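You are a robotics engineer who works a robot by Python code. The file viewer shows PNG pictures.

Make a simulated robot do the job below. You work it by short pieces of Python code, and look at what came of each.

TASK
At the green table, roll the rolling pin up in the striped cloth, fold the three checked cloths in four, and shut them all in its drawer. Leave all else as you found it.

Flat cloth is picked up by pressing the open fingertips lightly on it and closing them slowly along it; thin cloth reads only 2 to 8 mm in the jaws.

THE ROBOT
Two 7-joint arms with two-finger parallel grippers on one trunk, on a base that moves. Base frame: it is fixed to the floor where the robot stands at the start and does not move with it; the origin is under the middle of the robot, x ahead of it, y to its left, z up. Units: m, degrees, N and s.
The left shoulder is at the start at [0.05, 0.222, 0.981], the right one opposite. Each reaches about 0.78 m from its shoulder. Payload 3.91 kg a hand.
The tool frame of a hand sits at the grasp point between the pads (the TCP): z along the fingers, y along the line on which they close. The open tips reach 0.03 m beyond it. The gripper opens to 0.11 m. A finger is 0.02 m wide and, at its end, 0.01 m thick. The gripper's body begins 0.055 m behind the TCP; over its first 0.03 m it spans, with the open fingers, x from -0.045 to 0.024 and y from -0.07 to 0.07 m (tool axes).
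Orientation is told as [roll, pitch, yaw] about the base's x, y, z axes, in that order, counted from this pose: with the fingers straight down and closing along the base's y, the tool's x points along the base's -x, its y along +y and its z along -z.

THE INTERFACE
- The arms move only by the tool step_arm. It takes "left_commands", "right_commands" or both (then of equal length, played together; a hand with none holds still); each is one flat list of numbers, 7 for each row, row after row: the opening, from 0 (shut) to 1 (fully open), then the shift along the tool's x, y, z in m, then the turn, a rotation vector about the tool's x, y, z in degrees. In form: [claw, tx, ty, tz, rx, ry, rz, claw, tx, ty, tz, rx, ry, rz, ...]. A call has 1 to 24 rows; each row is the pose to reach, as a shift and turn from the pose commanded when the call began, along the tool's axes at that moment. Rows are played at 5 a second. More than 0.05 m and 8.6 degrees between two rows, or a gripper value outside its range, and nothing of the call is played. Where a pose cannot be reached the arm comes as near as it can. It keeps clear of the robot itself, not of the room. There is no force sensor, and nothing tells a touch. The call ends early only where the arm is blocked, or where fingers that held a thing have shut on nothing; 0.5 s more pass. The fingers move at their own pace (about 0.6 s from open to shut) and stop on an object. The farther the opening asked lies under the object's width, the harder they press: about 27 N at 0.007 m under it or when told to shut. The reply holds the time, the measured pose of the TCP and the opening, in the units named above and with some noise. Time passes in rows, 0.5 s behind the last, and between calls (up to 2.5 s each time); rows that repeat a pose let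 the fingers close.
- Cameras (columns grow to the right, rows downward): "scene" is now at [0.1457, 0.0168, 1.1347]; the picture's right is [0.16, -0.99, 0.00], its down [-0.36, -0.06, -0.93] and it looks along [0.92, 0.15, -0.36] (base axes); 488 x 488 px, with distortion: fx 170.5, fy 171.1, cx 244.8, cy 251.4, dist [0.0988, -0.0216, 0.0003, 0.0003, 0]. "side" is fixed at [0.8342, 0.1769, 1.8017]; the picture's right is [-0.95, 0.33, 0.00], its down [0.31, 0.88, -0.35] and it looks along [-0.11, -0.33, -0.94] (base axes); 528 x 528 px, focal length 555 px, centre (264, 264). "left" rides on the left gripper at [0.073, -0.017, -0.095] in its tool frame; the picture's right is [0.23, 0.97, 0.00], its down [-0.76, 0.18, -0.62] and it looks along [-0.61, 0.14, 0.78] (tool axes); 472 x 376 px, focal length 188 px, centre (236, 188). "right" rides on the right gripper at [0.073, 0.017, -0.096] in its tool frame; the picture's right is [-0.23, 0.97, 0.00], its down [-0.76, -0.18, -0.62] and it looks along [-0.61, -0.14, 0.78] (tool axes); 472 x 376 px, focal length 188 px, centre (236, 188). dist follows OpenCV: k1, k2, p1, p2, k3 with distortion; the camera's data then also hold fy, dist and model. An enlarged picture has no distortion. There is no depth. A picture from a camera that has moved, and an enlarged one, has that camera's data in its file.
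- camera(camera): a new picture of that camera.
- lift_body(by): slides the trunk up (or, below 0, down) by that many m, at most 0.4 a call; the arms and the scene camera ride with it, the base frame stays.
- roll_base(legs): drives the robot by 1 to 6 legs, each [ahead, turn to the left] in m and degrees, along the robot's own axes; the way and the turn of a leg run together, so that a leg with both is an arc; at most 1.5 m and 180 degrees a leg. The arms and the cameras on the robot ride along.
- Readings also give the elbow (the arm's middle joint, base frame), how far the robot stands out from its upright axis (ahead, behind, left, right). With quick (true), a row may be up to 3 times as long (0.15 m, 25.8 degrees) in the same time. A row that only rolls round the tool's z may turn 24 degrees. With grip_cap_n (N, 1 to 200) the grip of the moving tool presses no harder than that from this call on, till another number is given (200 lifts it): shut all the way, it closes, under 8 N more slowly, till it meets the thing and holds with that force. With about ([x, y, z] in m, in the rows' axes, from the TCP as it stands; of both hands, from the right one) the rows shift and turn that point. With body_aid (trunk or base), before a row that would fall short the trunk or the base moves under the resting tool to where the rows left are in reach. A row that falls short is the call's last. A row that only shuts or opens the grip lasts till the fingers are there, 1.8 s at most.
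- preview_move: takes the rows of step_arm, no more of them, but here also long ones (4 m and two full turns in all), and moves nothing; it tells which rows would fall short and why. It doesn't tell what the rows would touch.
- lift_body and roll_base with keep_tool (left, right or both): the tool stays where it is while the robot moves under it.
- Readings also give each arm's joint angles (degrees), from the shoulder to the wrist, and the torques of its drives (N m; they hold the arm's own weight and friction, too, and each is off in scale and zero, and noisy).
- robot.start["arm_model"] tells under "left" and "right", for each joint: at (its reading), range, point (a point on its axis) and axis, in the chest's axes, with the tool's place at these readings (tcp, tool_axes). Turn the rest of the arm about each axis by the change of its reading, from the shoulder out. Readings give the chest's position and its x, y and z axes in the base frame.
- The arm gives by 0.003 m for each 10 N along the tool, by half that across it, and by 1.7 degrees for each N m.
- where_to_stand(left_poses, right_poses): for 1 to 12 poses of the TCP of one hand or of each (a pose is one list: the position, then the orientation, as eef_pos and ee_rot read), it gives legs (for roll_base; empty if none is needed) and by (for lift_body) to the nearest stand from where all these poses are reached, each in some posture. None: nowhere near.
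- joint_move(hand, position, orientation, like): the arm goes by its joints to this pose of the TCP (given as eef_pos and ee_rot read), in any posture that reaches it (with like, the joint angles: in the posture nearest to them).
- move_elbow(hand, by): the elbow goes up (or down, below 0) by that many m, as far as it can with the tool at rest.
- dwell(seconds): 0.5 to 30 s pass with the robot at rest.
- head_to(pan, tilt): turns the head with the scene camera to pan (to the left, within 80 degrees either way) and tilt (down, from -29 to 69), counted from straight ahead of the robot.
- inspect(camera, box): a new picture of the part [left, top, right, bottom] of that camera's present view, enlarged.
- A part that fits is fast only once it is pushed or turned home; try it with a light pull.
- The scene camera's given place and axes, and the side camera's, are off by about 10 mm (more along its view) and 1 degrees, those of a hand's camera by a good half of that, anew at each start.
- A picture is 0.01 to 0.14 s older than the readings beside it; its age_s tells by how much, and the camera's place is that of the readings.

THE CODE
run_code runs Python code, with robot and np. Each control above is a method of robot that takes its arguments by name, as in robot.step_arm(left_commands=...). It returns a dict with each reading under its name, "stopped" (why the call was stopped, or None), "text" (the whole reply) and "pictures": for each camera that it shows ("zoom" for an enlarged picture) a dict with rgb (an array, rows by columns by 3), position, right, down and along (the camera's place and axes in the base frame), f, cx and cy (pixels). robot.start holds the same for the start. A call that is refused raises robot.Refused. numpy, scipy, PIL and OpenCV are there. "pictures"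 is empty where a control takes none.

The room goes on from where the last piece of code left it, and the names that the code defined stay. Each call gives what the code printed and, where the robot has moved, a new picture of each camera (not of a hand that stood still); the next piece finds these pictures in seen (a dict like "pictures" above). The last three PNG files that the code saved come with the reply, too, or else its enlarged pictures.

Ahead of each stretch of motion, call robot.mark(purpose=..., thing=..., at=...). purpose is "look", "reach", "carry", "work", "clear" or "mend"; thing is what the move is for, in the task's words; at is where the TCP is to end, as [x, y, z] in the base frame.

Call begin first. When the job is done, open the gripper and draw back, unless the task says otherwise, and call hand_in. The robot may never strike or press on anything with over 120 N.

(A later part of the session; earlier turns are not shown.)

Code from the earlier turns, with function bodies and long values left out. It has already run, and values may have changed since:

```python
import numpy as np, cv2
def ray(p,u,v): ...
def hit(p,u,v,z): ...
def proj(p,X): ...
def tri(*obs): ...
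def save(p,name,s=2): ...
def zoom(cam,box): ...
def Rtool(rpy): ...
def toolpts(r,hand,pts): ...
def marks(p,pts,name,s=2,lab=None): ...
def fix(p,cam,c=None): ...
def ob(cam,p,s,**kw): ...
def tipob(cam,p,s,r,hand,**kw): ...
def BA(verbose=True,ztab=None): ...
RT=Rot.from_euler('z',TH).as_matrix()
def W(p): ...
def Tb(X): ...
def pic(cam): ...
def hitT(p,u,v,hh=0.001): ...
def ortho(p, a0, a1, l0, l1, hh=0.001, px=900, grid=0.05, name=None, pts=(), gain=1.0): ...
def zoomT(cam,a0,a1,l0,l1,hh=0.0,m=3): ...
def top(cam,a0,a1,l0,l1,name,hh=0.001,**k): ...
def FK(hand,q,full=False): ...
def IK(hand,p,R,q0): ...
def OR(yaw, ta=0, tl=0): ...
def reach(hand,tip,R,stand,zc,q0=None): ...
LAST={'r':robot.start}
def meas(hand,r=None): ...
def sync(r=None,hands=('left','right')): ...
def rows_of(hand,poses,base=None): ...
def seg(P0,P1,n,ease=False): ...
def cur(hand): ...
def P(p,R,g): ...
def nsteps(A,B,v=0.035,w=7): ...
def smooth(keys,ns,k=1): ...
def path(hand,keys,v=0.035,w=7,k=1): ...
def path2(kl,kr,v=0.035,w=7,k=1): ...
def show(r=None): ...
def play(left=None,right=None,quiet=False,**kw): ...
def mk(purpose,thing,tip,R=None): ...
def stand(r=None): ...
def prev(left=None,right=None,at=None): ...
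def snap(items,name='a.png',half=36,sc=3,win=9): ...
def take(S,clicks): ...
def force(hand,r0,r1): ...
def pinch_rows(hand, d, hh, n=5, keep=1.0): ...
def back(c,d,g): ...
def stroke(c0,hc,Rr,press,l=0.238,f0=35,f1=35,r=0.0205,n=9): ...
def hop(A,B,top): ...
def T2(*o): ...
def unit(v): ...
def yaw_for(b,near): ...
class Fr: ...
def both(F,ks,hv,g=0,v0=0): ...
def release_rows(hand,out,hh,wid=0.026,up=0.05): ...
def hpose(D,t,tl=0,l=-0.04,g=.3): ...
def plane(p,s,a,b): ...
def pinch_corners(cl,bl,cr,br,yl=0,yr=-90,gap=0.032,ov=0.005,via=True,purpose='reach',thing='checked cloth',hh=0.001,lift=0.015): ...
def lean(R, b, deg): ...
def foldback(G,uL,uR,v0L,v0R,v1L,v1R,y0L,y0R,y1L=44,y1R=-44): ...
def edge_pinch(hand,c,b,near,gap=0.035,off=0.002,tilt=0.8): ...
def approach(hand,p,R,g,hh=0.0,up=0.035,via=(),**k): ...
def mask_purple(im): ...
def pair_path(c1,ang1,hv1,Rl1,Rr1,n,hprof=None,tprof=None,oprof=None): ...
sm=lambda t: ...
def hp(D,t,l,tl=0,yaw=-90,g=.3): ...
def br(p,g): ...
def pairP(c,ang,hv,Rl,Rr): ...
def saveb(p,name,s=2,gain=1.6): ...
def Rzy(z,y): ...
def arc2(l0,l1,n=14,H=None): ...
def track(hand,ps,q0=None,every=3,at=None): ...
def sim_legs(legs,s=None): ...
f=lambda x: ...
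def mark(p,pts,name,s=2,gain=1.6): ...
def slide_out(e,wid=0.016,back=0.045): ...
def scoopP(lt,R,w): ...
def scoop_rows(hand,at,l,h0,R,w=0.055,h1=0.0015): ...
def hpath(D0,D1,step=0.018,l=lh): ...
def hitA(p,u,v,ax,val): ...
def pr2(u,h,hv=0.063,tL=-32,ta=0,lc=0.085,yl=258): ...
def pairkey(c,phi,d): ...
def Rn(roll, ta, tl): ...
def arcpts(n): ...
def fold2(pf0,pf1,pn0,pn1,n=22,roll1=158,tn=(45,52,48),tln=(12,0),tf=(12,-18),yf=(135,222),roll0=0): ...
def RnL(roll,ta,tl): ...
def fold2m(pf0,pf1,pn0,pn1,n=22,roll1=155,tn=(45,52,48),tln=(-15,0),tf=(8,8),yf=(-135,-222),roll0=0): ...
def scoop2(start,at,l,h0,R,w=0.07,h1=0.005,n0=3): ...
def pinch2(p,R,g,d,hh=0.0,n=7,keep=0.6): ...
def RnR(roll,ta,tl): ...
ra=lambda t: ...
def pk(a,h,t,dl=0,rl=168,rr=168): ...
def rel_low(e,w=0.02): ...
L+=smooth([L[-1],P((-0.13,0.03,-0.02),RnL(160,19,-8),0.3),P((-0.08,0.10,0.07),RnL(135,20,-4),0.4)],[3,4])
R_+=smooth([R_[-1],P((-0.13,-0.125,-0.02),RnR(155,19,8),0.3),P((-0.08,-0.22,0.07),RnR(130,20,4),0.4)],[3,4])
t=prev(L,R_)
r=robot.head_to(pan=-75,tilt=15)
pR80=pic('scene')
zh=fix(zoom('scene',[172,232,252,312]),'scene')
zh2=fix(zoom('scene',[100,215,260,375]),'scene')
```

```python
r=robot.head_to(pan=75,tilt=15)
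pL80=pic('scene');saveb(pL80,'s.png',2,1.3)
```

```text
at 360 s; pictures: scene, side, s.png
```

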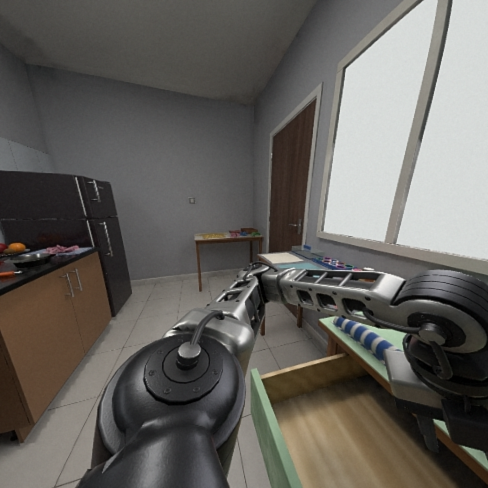

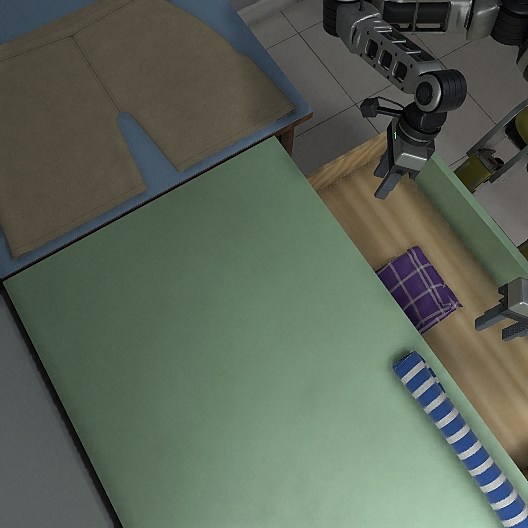

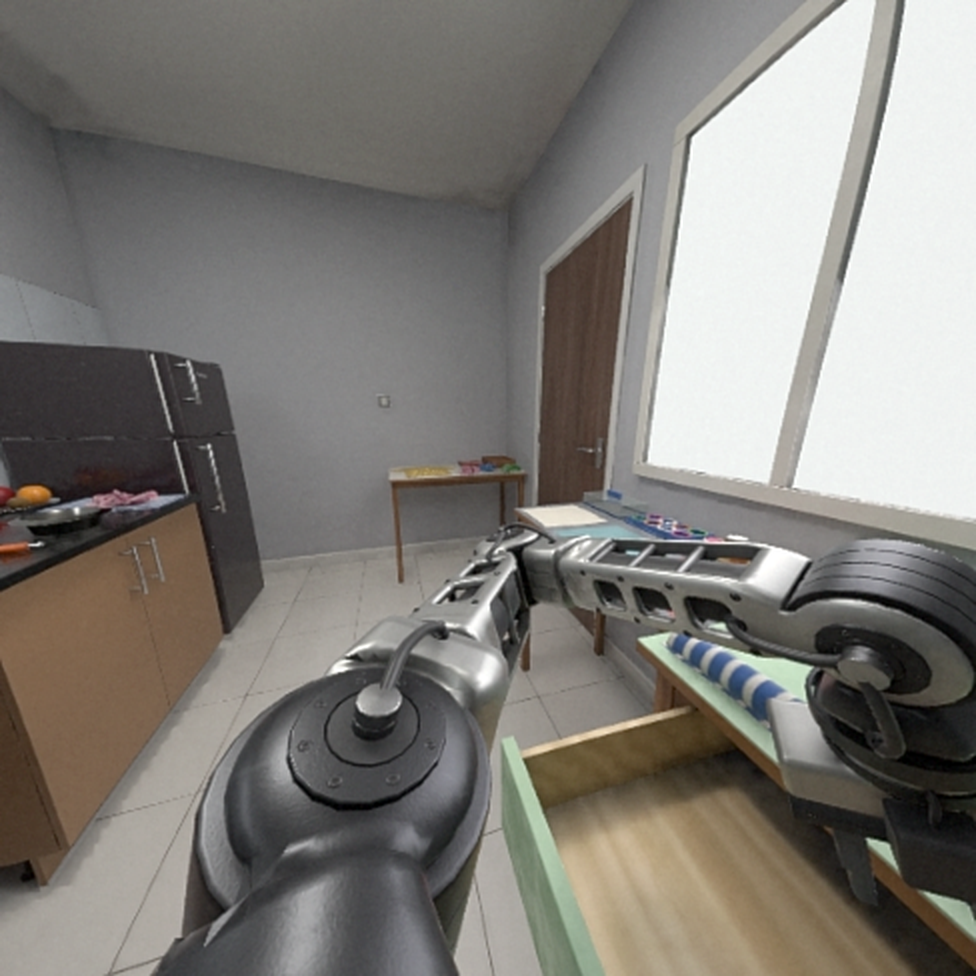

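```python
zf=fix(zoom('scene',[190,198,270,278]),'scene');saveb(zf,'zf.png',2,1.3)
zc=fix(zoom('scene',[20,210,100,290]),'scene');saveb(zc,'zc.png',2,1.4)
zk=fix(zoom('scene',[255,205,385,335]),'scene');saveb(zk,'zk.png',2,1.2)
```

```text
at 360 s; pictures: zf.png, zc.png, zk.png
```

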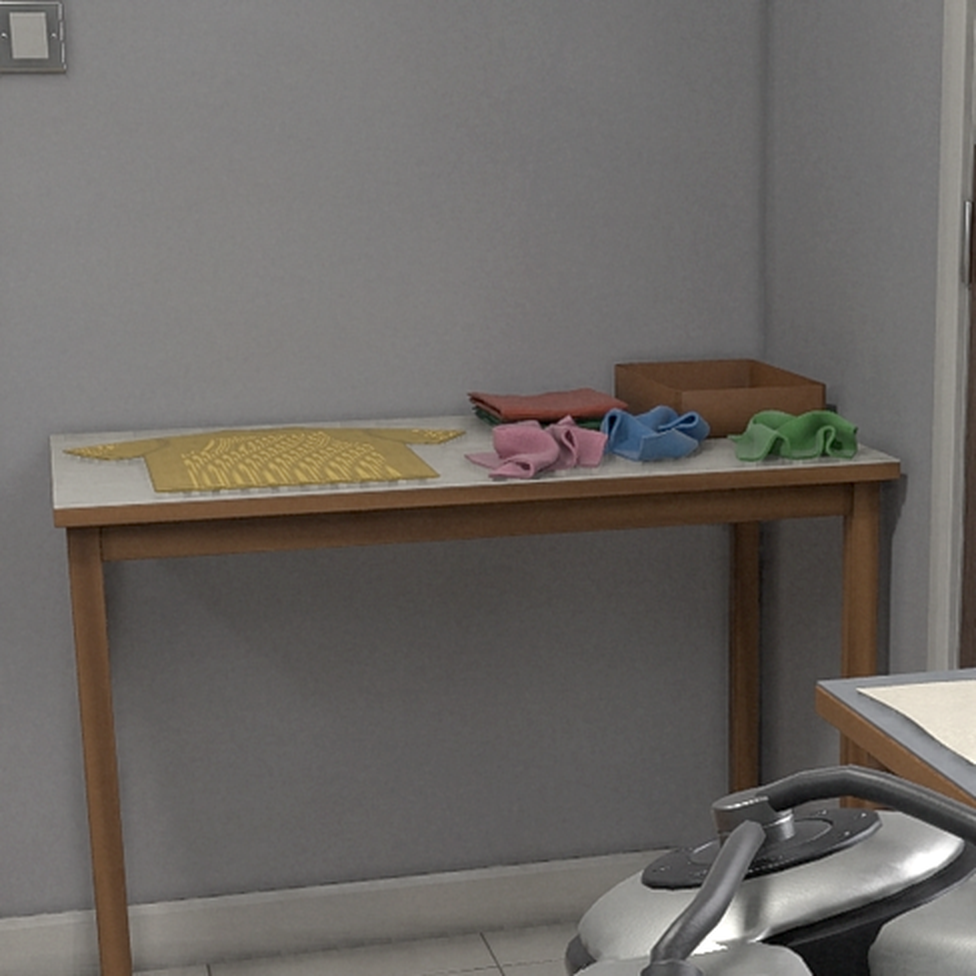

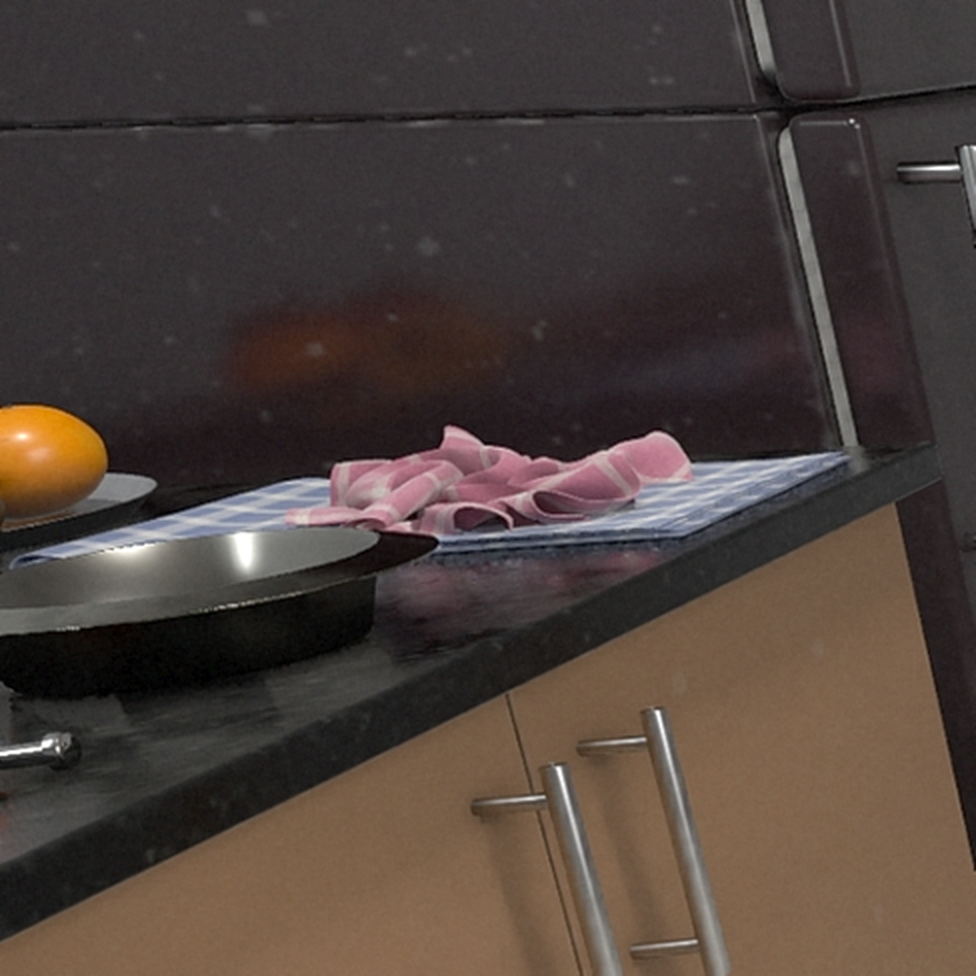

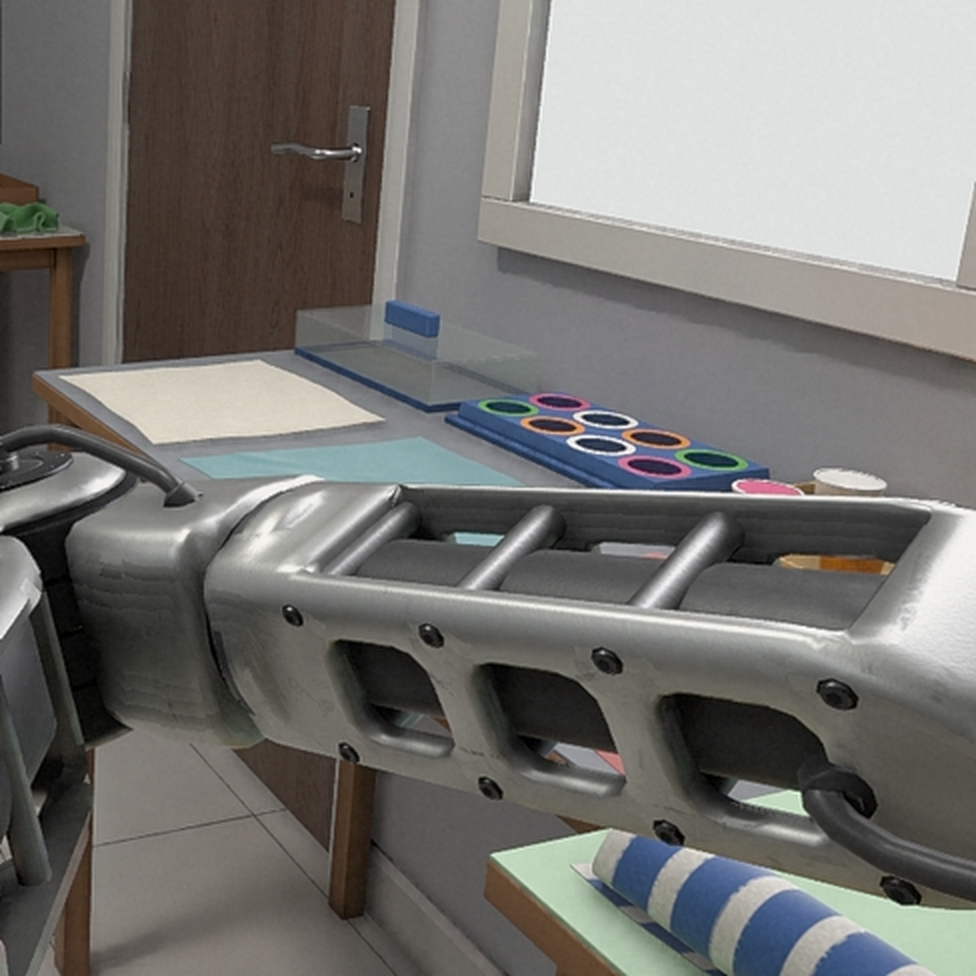

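```python
LAST['r']=r
z=top('side',-0.05,0.15,0.0,0.45,'t0.png',hh=0.023,grid=0.02)
def RP(c,yaw,ta,g,dep=0.013):
    R=OR(yaw,ta);return P(np.array(c)+R[:,2]*dep,R,g)
c0=np.array([0.055,0.243,0.023])
A=path('left',[RP((0.0,0.2,0.1),252,10,0.6),RP(c0+[0,0,0.055],268,0,0.68),RP(c0,268,0,0.68)])
keys=[A[-1],RP(c0+[-0.005,0,0.04],262,0,0),RP((0.03,0.235,0.095),245,0,0),RP((-0.04,0.2,0.10),170,0,0),RP((-0.125,0.158,0.06),95,-8,0),RP((-0.135,0.155,-0.04),90,-12,0),RP((-0.142,0.155,-0.068),90,-13,0),RP((-0.16,0.155,-0.09),90,-14,0),RP((-0.18,0.155,-0.11),90,-15,0),RP((-0.198,0.155,-0.118),90,-15,0)]
B=smooth(keys,[nsteps(a,b,0.03,8) for a,b in zip(keys[:-1],keys[1:])])
print(len(A),len(B));track('left',A+B,every=4)
pl=pic('left');mark(pl,[(0.055,0.06,0.023),(0.055,0.243,0.046)],'l.png',2,1.2)
```

```text
10 33
0 [  77.   62.  -63.  129. -100.   96.  113.] 0.0 elbow [-0.26   0.376  0.199] wrist [-0.132  0.131  0.282]
4 [ 80.  60. -63. 104. -97. 102. 113.] 0.0 elbow [-0.248  0.369  0.205] wrist [-0.036  0.199  0.301]
8 [  80.   50.  -67.   76. -100.  103.  112.] 0.0 elbow [-0.211  0.338  0.196] wrist [0.055 0.243 0.258]
12 [ 82.  52. -66.  79. -98. 106. 102.] 0.0 elbow [-0.215  0.343  0.204] wrist [0.043 0.24  0.281]
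16 [ 83.  55. -65.  88. -95. 109.  82.] 0.0 elbow [-0.227  0.354  0.211] wrist [0.016 0.228 0.303]
20 [ 83.  58. -65.  96. -92. 109.  57.] 0.0 elbow [-0.24   0.364  0.21 ] wrist [-0.012  0.214  0.305]
24 [ 82.  61. -64. 104. -89. 109.  33.] 0.0 elbow [-0.252  0.372  0.21 ] wrist [-0.04   0.2    0.306]
28 [ 79.  63. -64. 111. -85. 108.   9.] 0.0 elbow [-0.262  0.378  0.204] wrist [-0.063  0.188  0.291]
32 [ 76.  64. -64. 118. -83. 108. -15.] 0.0 elbow [-0.267  0.38   0.198] wrist [-0.084  0.17   0.274]
36 [ 69.  64. -68. 121. -88. 103. -31.] 0.0 elbow [-0.273  0.381  0.179] wrist [-0.094  0.157  0.214]
40 [ 57.  64. -76. 120. -98.  92. -35.] 0.0 elbow [-0.286  0.381  0.149] wrist [-0.11   0.155  0.111]
42 [  52.   67.  -79.  125. -103.   87.  -32.] 0.0 elbow [-0.304  0.387  0.145] wrist [-0.144  0.155  0.082]
at 360 s; pictures: t0.png, l.png
```

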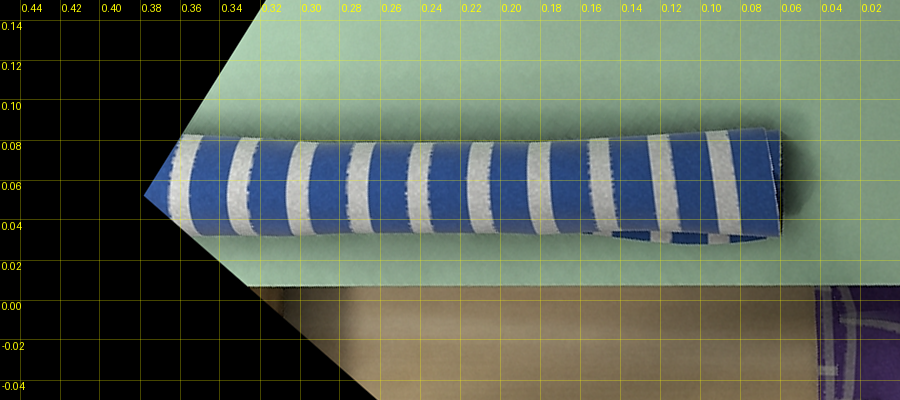

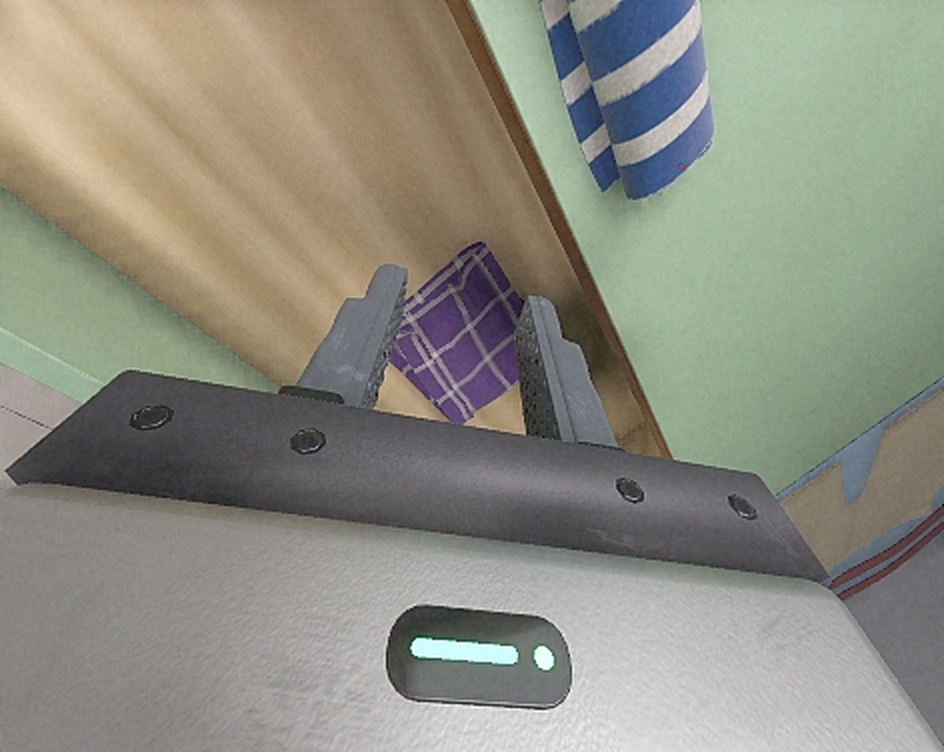

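```python
c0=np.array([0.056,0.244,0.023])
A=path('left',[RP((0.0,0.2,0.1),252,10,0.6),RP(c0+[0,0,0.06],270,0,0.66)])
A+=seg(A[-1],RP(c0,270,0,0.66),3,True)+[RP(c0,270,0,0.52),RP(c0,270,0,0.4),RP(c0,270,0,0)]
t=prev(A)
mk('reach','rolling pin in the striped cloth',A[-1][0],A[-1][1])
r9=play(A)
pl=pic('left');saveb(pl,'l.png',2,1.2)
```

```text
every row is in reach
left tip [0.0554 0.2435 0.0097] err mm [-0.6 -0.5 -0.3] deg 0.3 w 0.0401 q [  77   50  -68   76 -101  100  113] tq [12.21, 2.44, 5.02, 0.86, -0.03, -0.1, -0.07]
right tip [-0.08   -0.2203  0.0704] err mm [-0.  -0.3  0.4] deg 0.3 w 0.0442 q [  79   42  -66  131 -106  102  122] tq [10.74, 0.03, 4.98, -0.29, -0.26, -0.07, 0.05]
t 364.5 stopped None chest [0.071, -0.1859, 1.0423]
at 365 s; pictures: scene, left, side, l.png
```

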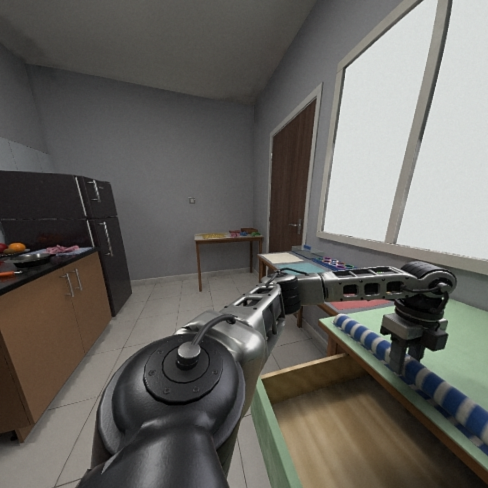

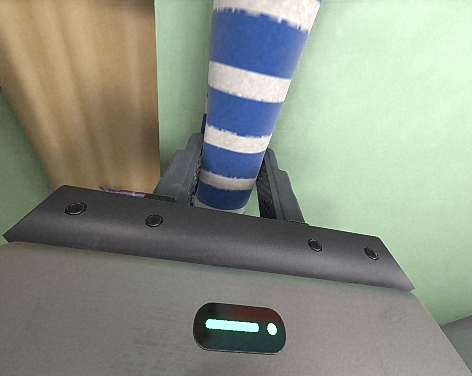

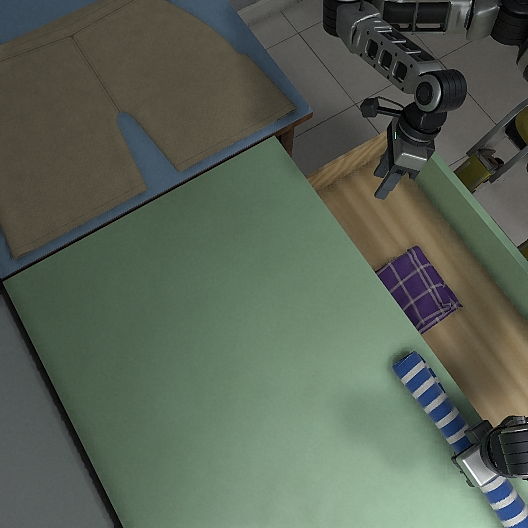

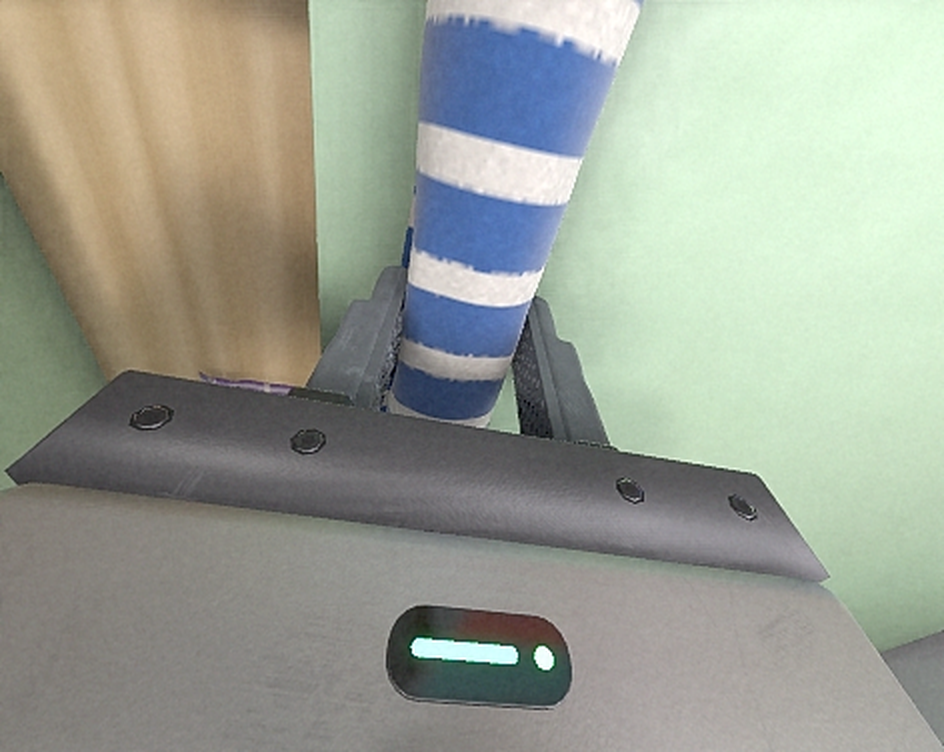

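```python
keys=[cur('left'),RP(c0+[-0.003,0,0.04],266,0,0),RP((0.03,0.235,0.095),245,0,0),RP((-0.04,0.19,0.10),170,0,0),RP((-0.125,0.142,0.06),98,-8,0),RP((-0.135,0.14,0.0),90,-12,0)]
B=smooth(keys,[nsteps(a,b,0.03,8.2) for a,b in zip(keys[:-1],keys[1:])])
print(len(B))
mk('carry','rolling pin in the striped cloth',(-0.2,0.14,-0.131),OR(90,-15))
r10=play(B)
pr=pic('right');saveb(pr,'r.png',2,1.4)
pl=pic('left');saveb(pl,'l.png',2,1.2)
ps=pic('scene');saveb(ps,'s.png',2,1.3)
```

```text
27
left tip [-0.1385  0.1399 -0.0129] err mm [-0.8 -0.1 -0.2] deg 0.1 w 0.0401 q [ 71  61 -72 121 -87 102 -30] tq [9.39, 3.13, 5.26, 0.73, 0.2, 0.03, -0.04]
right tip [-0.08   -0.2203  0.0705] err mm [-0.  -0.3  0.5] deg 0.3 w 0.0442 q [  79   42  -66  131 -106  102  122] tq [10.9, 0.14, 4.92, -0.22, -0.26, -0.07, 0.05]
t 370.8 stopped None chest [0.0709, -0.1858, 1.0425]
at 372 s; pictures: scene, left, side, r.png, l.png, s.png
```

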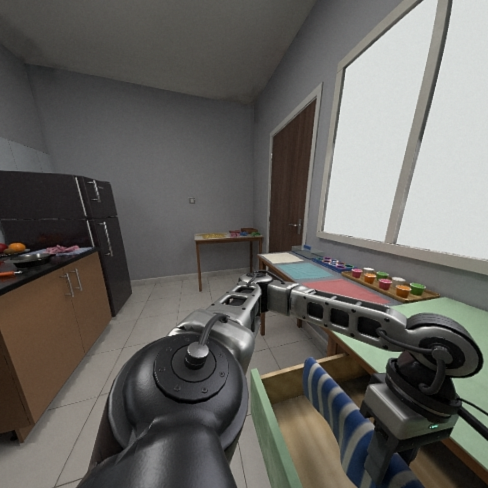

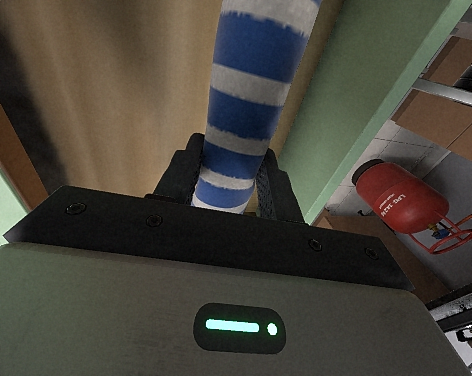

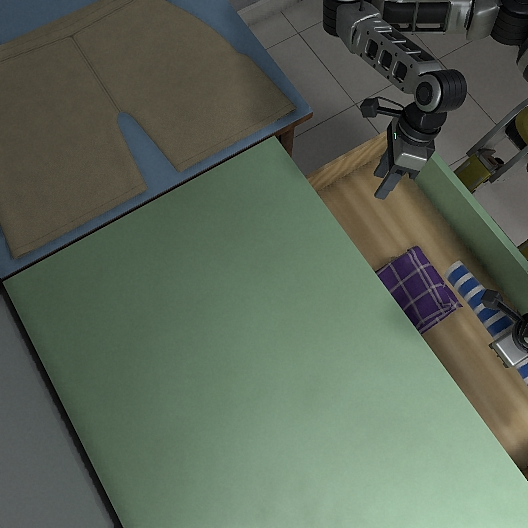

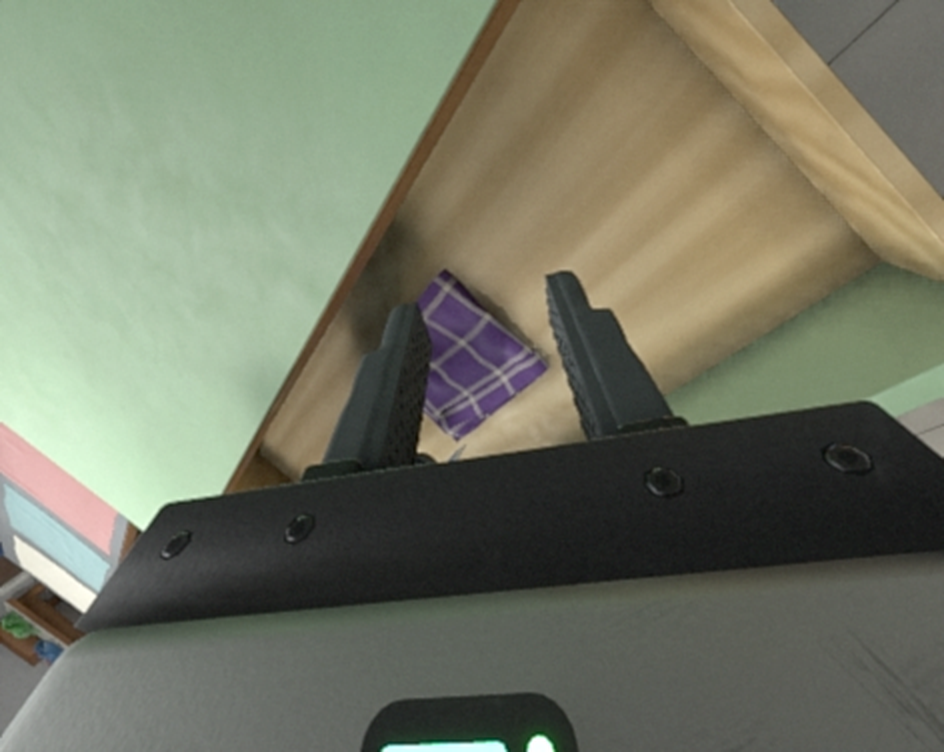

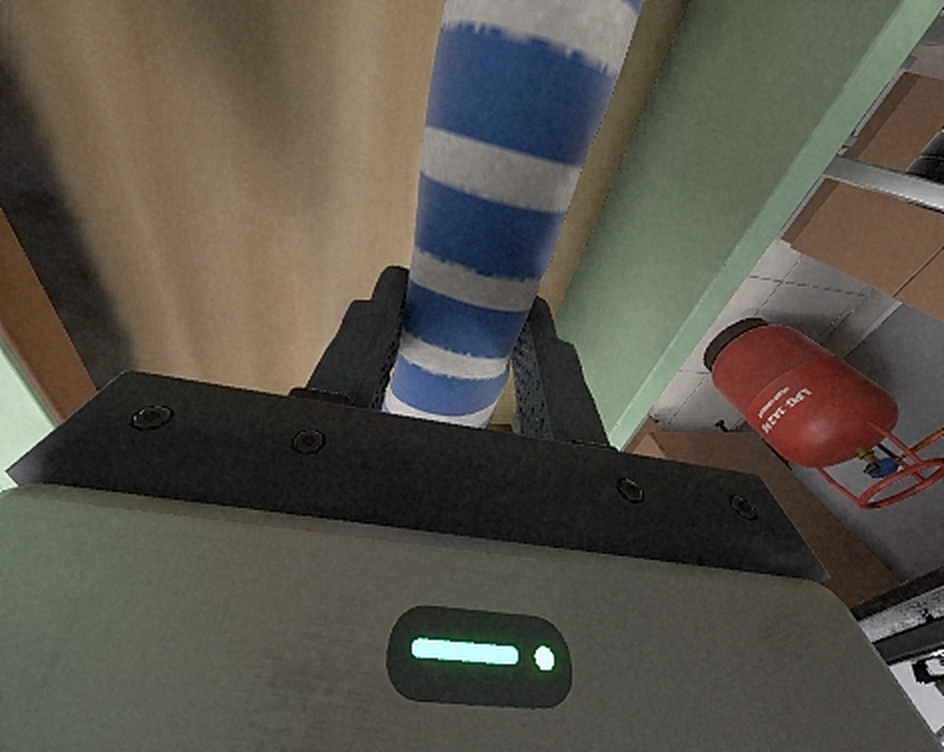

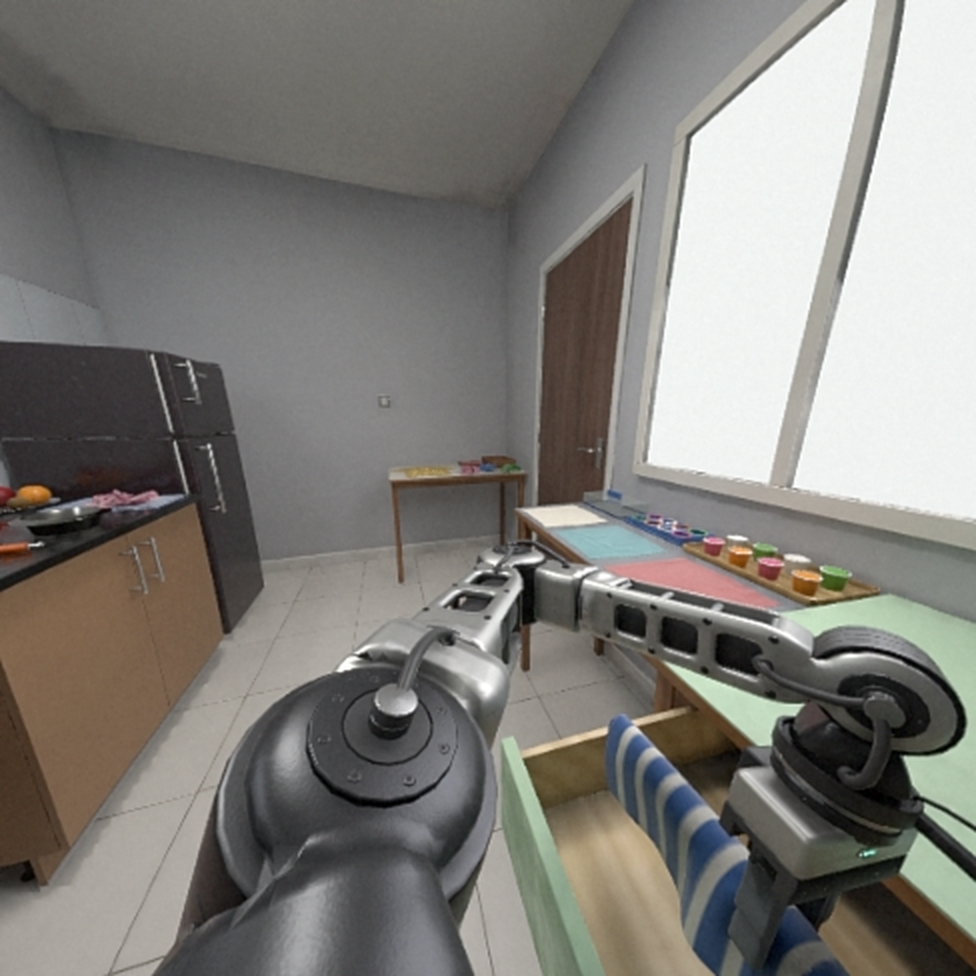

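```python
print('left end top',hitT(ps,622/2,715/2,0.023),hitA(ps,622/2,715/2,0,-0.135))
for u,v in((611,793),(650,842),(683,900),(690,945)): print('hem',hitA(ps,u/2,v/2,0,-0.157))
print('wall floor',hitT(ps,600/2,792/2,-0.1445),hitT(ps,550/2,806/2,-0.1445))
pd=pic('side');print('right end',hitT(pd,452,266,0.0))
```

```text
left end top [-0.1401  0.3074  0.023 ] [-0.135   0.3134  0.0157]
hem [-0.157   0.2969 -0.0716]
hem [-0.157   0.2351 -0.0514]
hem [-0.157   0.1939 -0.0551]
hem [-0.157   0.1822 -0.0877]
wall floor [-0.1336  0.3479 -0.1445] [-0.2095  0.3507 -0.1445]
right end [-0.1322 -0.0327  0.    ]
at 372 s; pictures: none, as the robot has not moved
```

```python
keys=[cur('left'),RP((-0.145,0.153,-0.04),90,-14,0),RP((-0.152,0.155,-0.068),90,-15,0),RP((-0.168,0.155,-0.09),90,-16,0),RP((-0.187,0.155,-0.108),90,-17,0),RP((-0.204,0.155,-0.1185),90,-17,0)]
B=smooth(keys,[2,2,2,2,2]);t=prev(B)
r11=play(B);print(force('left',r10,r11),Tb(r11['left_elbow']))
pl=pic('left');saveb(pl,'l.png',2,1.5)
ps=pic('scene');z=fix(zoom('scene',[245,345,385,485]),'scene');saveb(z,'s.png',2,1.6)
```

```text
every row is in reach
left tip [-0.2084  0.1548 -0.1306] err mm [-0.6 -0.2  0.3] deg 0.3 w 0.0401 q [  56   67  -84  125 -100   86  -32] tq [6.85, 4.92, 4.28, 1.84, 0.29, 0.24, -0.06]
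right tip [-0.08   -0.2202  0.0704] err mm [-0.  -0.2  0.4] deg 0.3 w 0.0442 q [  79   42  -66  131 -106  102  122] tq [10.74, 0.09, 4.94, -0.39, -0.22, -0.06, 0.07]
t 374.3 stopped None chest [0.071, -0.1858, 1.0421]
[ 5.0229 -2.4202 -0.2071] [-0.3001  0.3884  0.152 ]
at 374 s; pictures: scene, left, side, l.png, s.png
```

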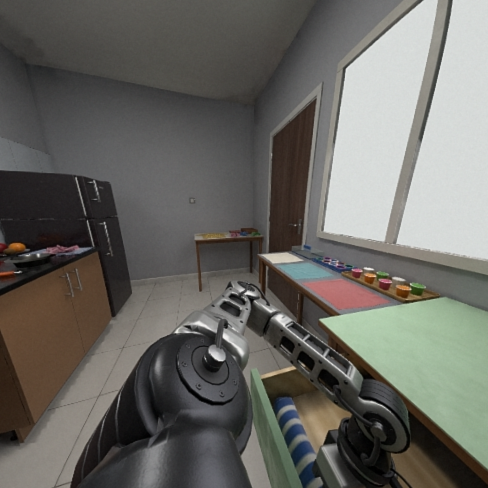

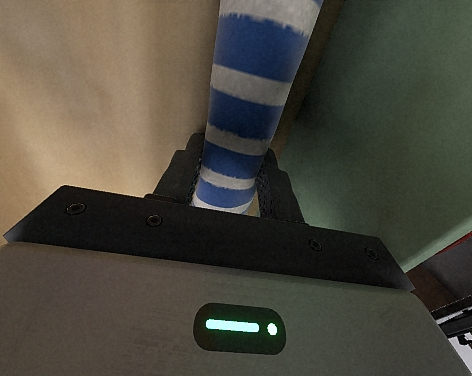

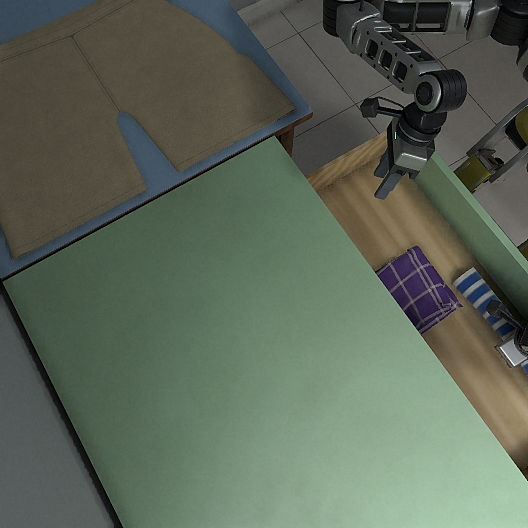

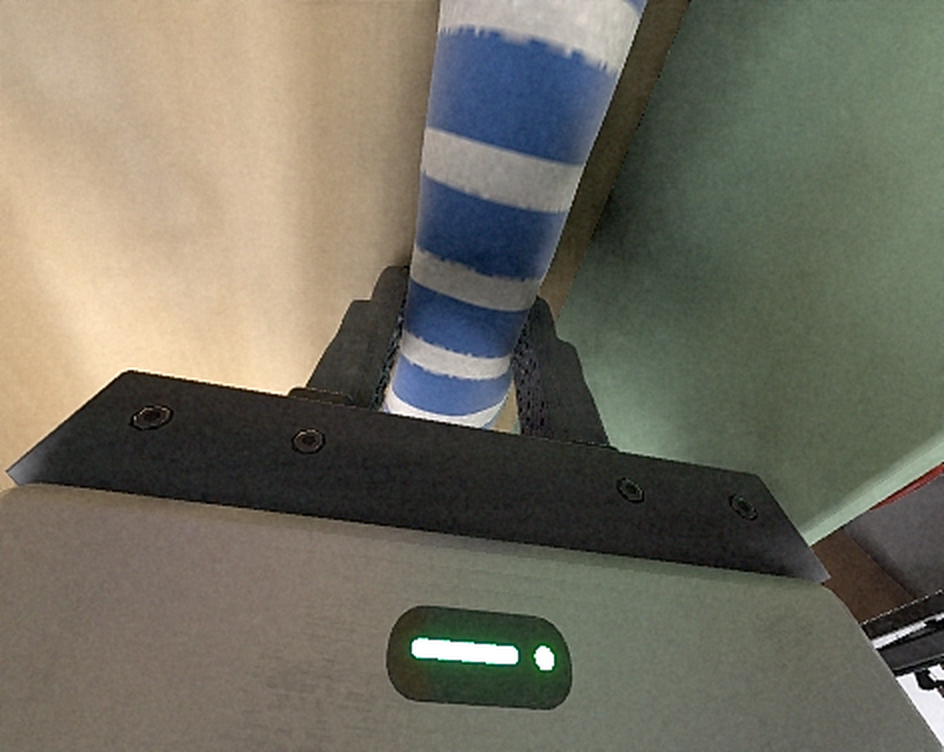

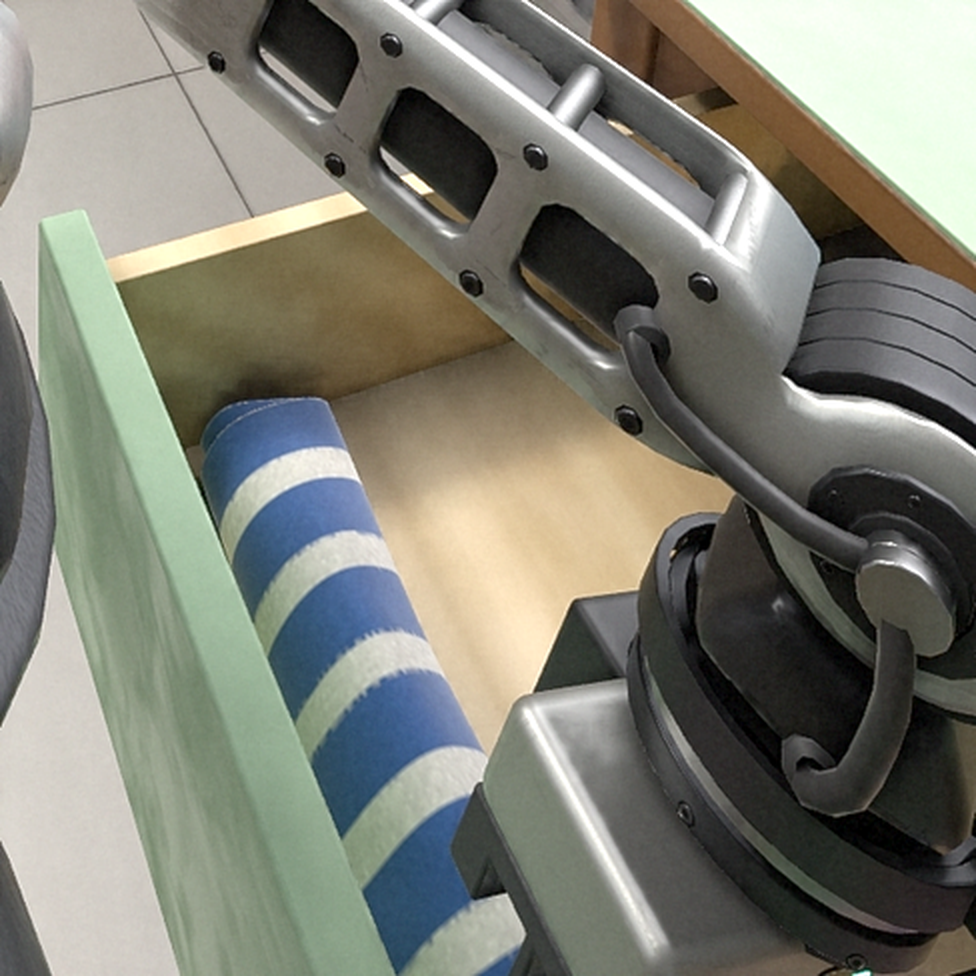

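```python
e=RP((-0.204,0.155,-0.1205),90,-17,0);z_=e[1][:,2]
B=[e,P(e[0]+[0,0,0.001],e[1],0.046/0.11),P(e[0]+[0,0,0.002],e[1],0.058/0.11),P(e[0]-z_*0.018,e[1],0.06/0.11),P(e[0]-z_*0.045,e[1],0.06/0.11)]
B+=smooth([B[-1],P((-0.15,0.14,-0.01),OR(100,-8),0.5),P((-0.08,0.10,0.07),OR(130,10),0.4)],[3,5])
t=prev(B)
mk('clear','rolling pin in the striped cloth',B[-1][0],B[-1][1])
r12=play(B)
z=fix(zoom('scene',[245,345,385,485]),'scene');saveb(z,'s.png',2,1.6)
pl=pic('left');saveb(pl,'l.png',2,1.5)
zd=top('side',-0.28,0.02,-0.15,0.2,'td.png',hh=-0.125,grid=0.02,gain=1.3)
for n,(u,v) in dict(cab_near=(45,882),cab_far=(222,640),fridge=(228,633),fridge2=(263,586),leg=(401,582),craftleg=(526,670),craftleg2=(599,655)).items(): print(n,hitT(pL80,u/2,v/2,-0.818))
for n,(u,v) in dict(cab=(868,805),bin=(790,885),cab2=(975,910)).items(): print(n,hitT(pR80,u/2,v/2,-0.818))
for h in(0.03,0.06,0.09): print(h,hitT(pL80,196/2,495/2,h),hitT(pL80,0,580/2,h),hitT(pL80,125/2,503/2,h))
```

```text
every row is in reach
left tip [-0.0797  0.0994  0.0709] err mm [ 0.3 -0.6  0.9] deg 0.1 w 0.0442 q [ 83  55 -68 126 -94 102  18] tq [8.71, 0.79, 4.64, -0.34, -0.19, -0.22, -0.11]
right tip [-0.08   -0.2203  0.0704] err mm [-0.  -0.3  0.4] deg 0.3 w 0.0442 q [  79   42  -66  131 -106  102  122] tq [10.58, 0.5, 5.01, -0.38, -0.23, -0.1, 0.06]
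t 377.6 stopped None chest [0.071, -0.1859, 1.0421]
cab_near [-1.3166  1.0212 -0.818 ]
cab_far [-1.3167  2.0542 -0.818 ]
fridge [-1.3127  2.1158 -0.818 ]
fridge2 [-1.3121  2.6742 -0.818 ]
leg [-0.3829  2.4201 -0.818 ]
craftleg [ 0.1654  1.3324 -0.818 ]
craftleg2 [ 0.562   1.3311 -0.818 ]
cab [-1.3096 -1.363  -0.818 ]
bin [-0.9757 -1.0751 -0.818 ]
cab2 [-1.3866 -1.1275 -0.818 ]
0.03 [-1.1902  1.8173  0.03  ] [-1.1808  0.9982  0.03  ] [-1.3706  1.7312  0.03  ]
0.06 [-1.1214  1.6622  0.06  ] [-1.1128  0.9135  0.06  ] [-1.2863  1.5835  0.06  ]
0.09 [-1.0526  1.5072  0.09  ] [-1.0448  0.8288  0.09  ] [-1.202   1.4359  0.09  ]
at 378 s; pictures: scene, left, side, s.png, l.png, td.png
```

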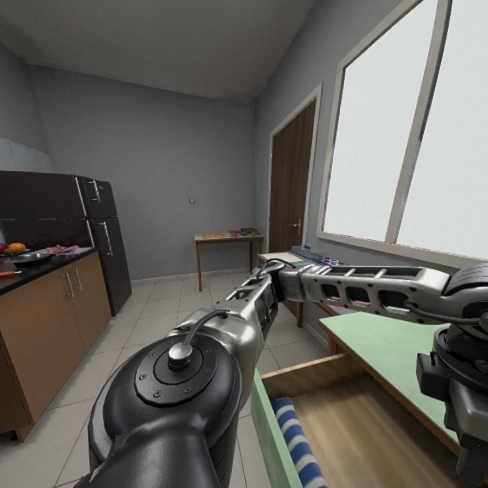

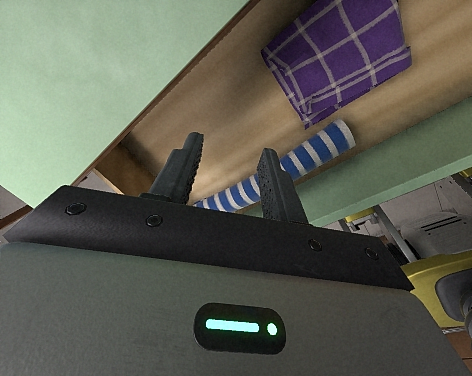

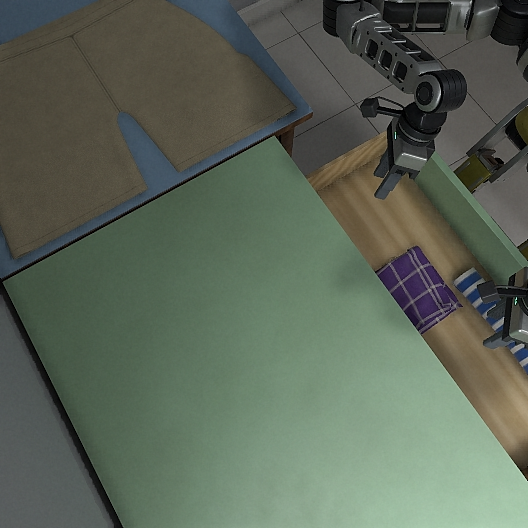

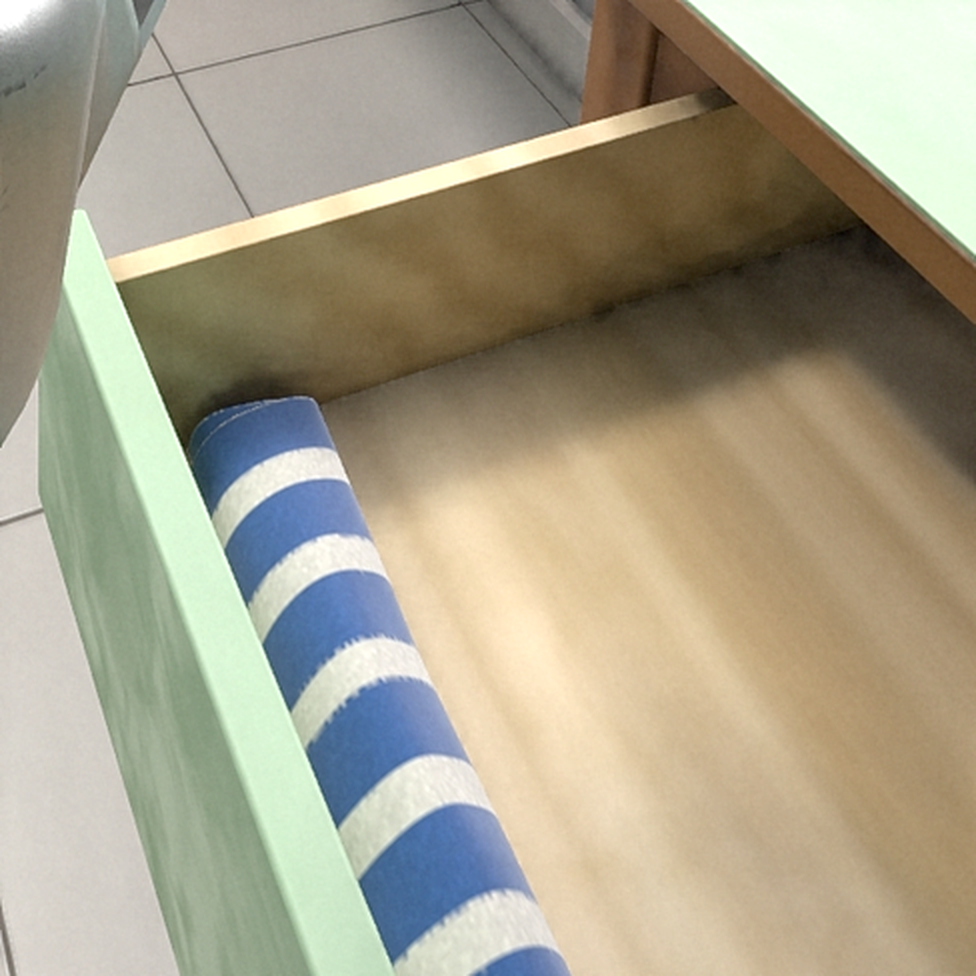

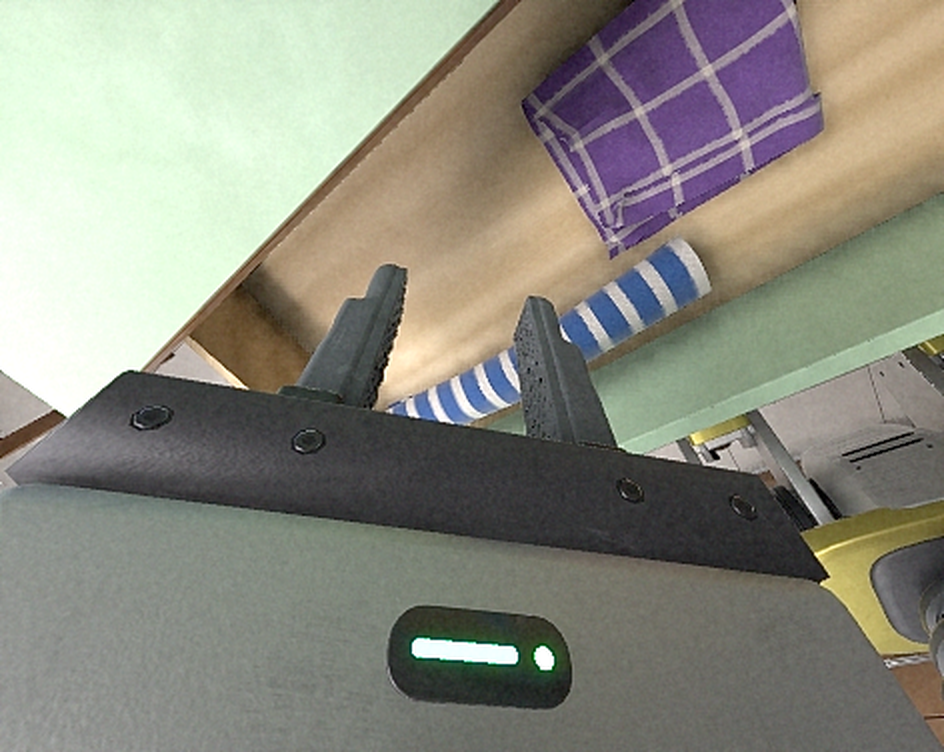

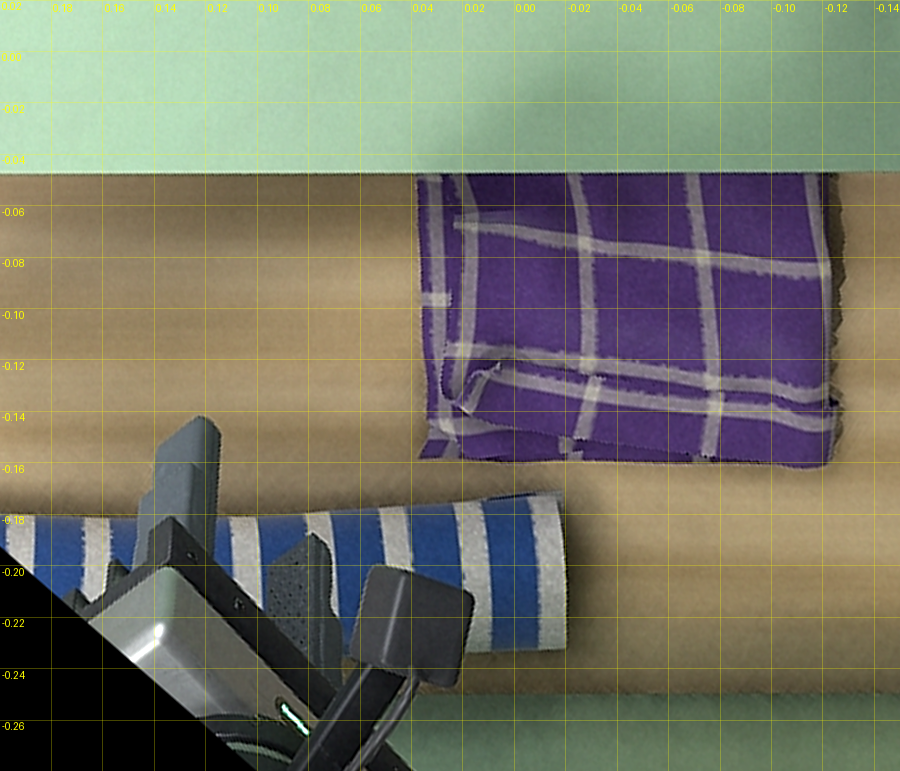

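```python
p=fix(r10['pictures']['left'],'left')
for u,v in((735,335),(708,365),(765,320),(785,240),(900,300),(640,425),(735,420)): print(u,v,hitT(p,u/2,v/2,-0.818))
print(r12['text'])
pr=pic('right');saveb(pr,'r.png',2,1.4)
```

```text
Traceback (most recent call last):
  File "code197", line 2, in <module>
    p=fix(r10['pictures']['left'],'left')
          ~~~~~~~~~~~~~~~^^^^^^^^
KeyError: 'left'
at 378 s; pictures: none, as the robot has not moved
```

```python
tp,Rt=meas('left',r10);tcp=tp-0.03*Rt[:,2];Rw=RT@Rt
p=dict(position=W(tcp)+Rw@[0.073,-0.017,-0.095],right=Rw@[0.23,0.97,0],down=Rw@[-0.76,0.18,-0.62],along=Rw@[-0.61,0.14,0.78],f=188,cx=236,cy=188)
p=fix(p,'left')
for u,v in((735,335),(708,365),(765,320),(785,240),(900,300),(640,425),(735,420)): print(u,v,hitT(p,u/2,v/2,-0.818))
print(r12['text'])
```

```text
735 335 [-1.4212  0.5892 -0.818 ]
708 365 [-1.4059  0.7327 -0.818 ]
765 320 [-1.5017  0.5156 -0.818 ]
785 240 [-1.3266  0.247  -0.818 ]
900 300 [-2.0627  0.3656 -0.818 ]
640 425 [-1.2942  1.08   -0.818 ]
735 420 [-1.8108  1.0377 -0.818 ]
t: 377.6
left_eef_pos: [0.3968, 0.0941, 0.9184]
left_ee_rot: [-7.7, 6.5, 142.7]
left_grip_width: 0.0442
left_joint angles: [82.8, 55.1, -67.9, 125.5, -93.5, 102.0, 18.5]
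left_joint torques: [8.71, 0.79, 4.64, -0.34, -0.19, -0.22, -0.11]
left_elbow: [0.2, 0.31, 1.026]
right_eef_pos: [0.4642, -0.2208, 0.9165]
right_ee_rot: [-16.4, 12.7, 151.8]
right_grip_width: 0.0442
right_joint angles: [78.9, 42.0, -66.2, 131.0, -105.9, 101.6, 121.8]
right_joint torques: [10.58, 0.5, 5.01, -0.38, -0.23, -0.1, 0.06]
right_elbow: [0.435, -0.522, 1.005]
left joints allow a turn about the tool's z of: [190.0, -150.0]
trunk travel left (down, up): [-0.284, 0.199]
robot x, y, heading: [0.0671, -0.1871, 12.6]
stands out: [0.44, 0.29, 0.52, 0.48]
chest position: [0.071, -0.1859, 1.0421]
chest axes: [[0.9754, 0.2206, 0.0], [-0.2206, 0.9754, 0.0001], [0.0, -0.0001, 1.0]]
head pan, tilt: [74.9, 15.0]
at 378 s; pictures: none, as the robot has not moved
```

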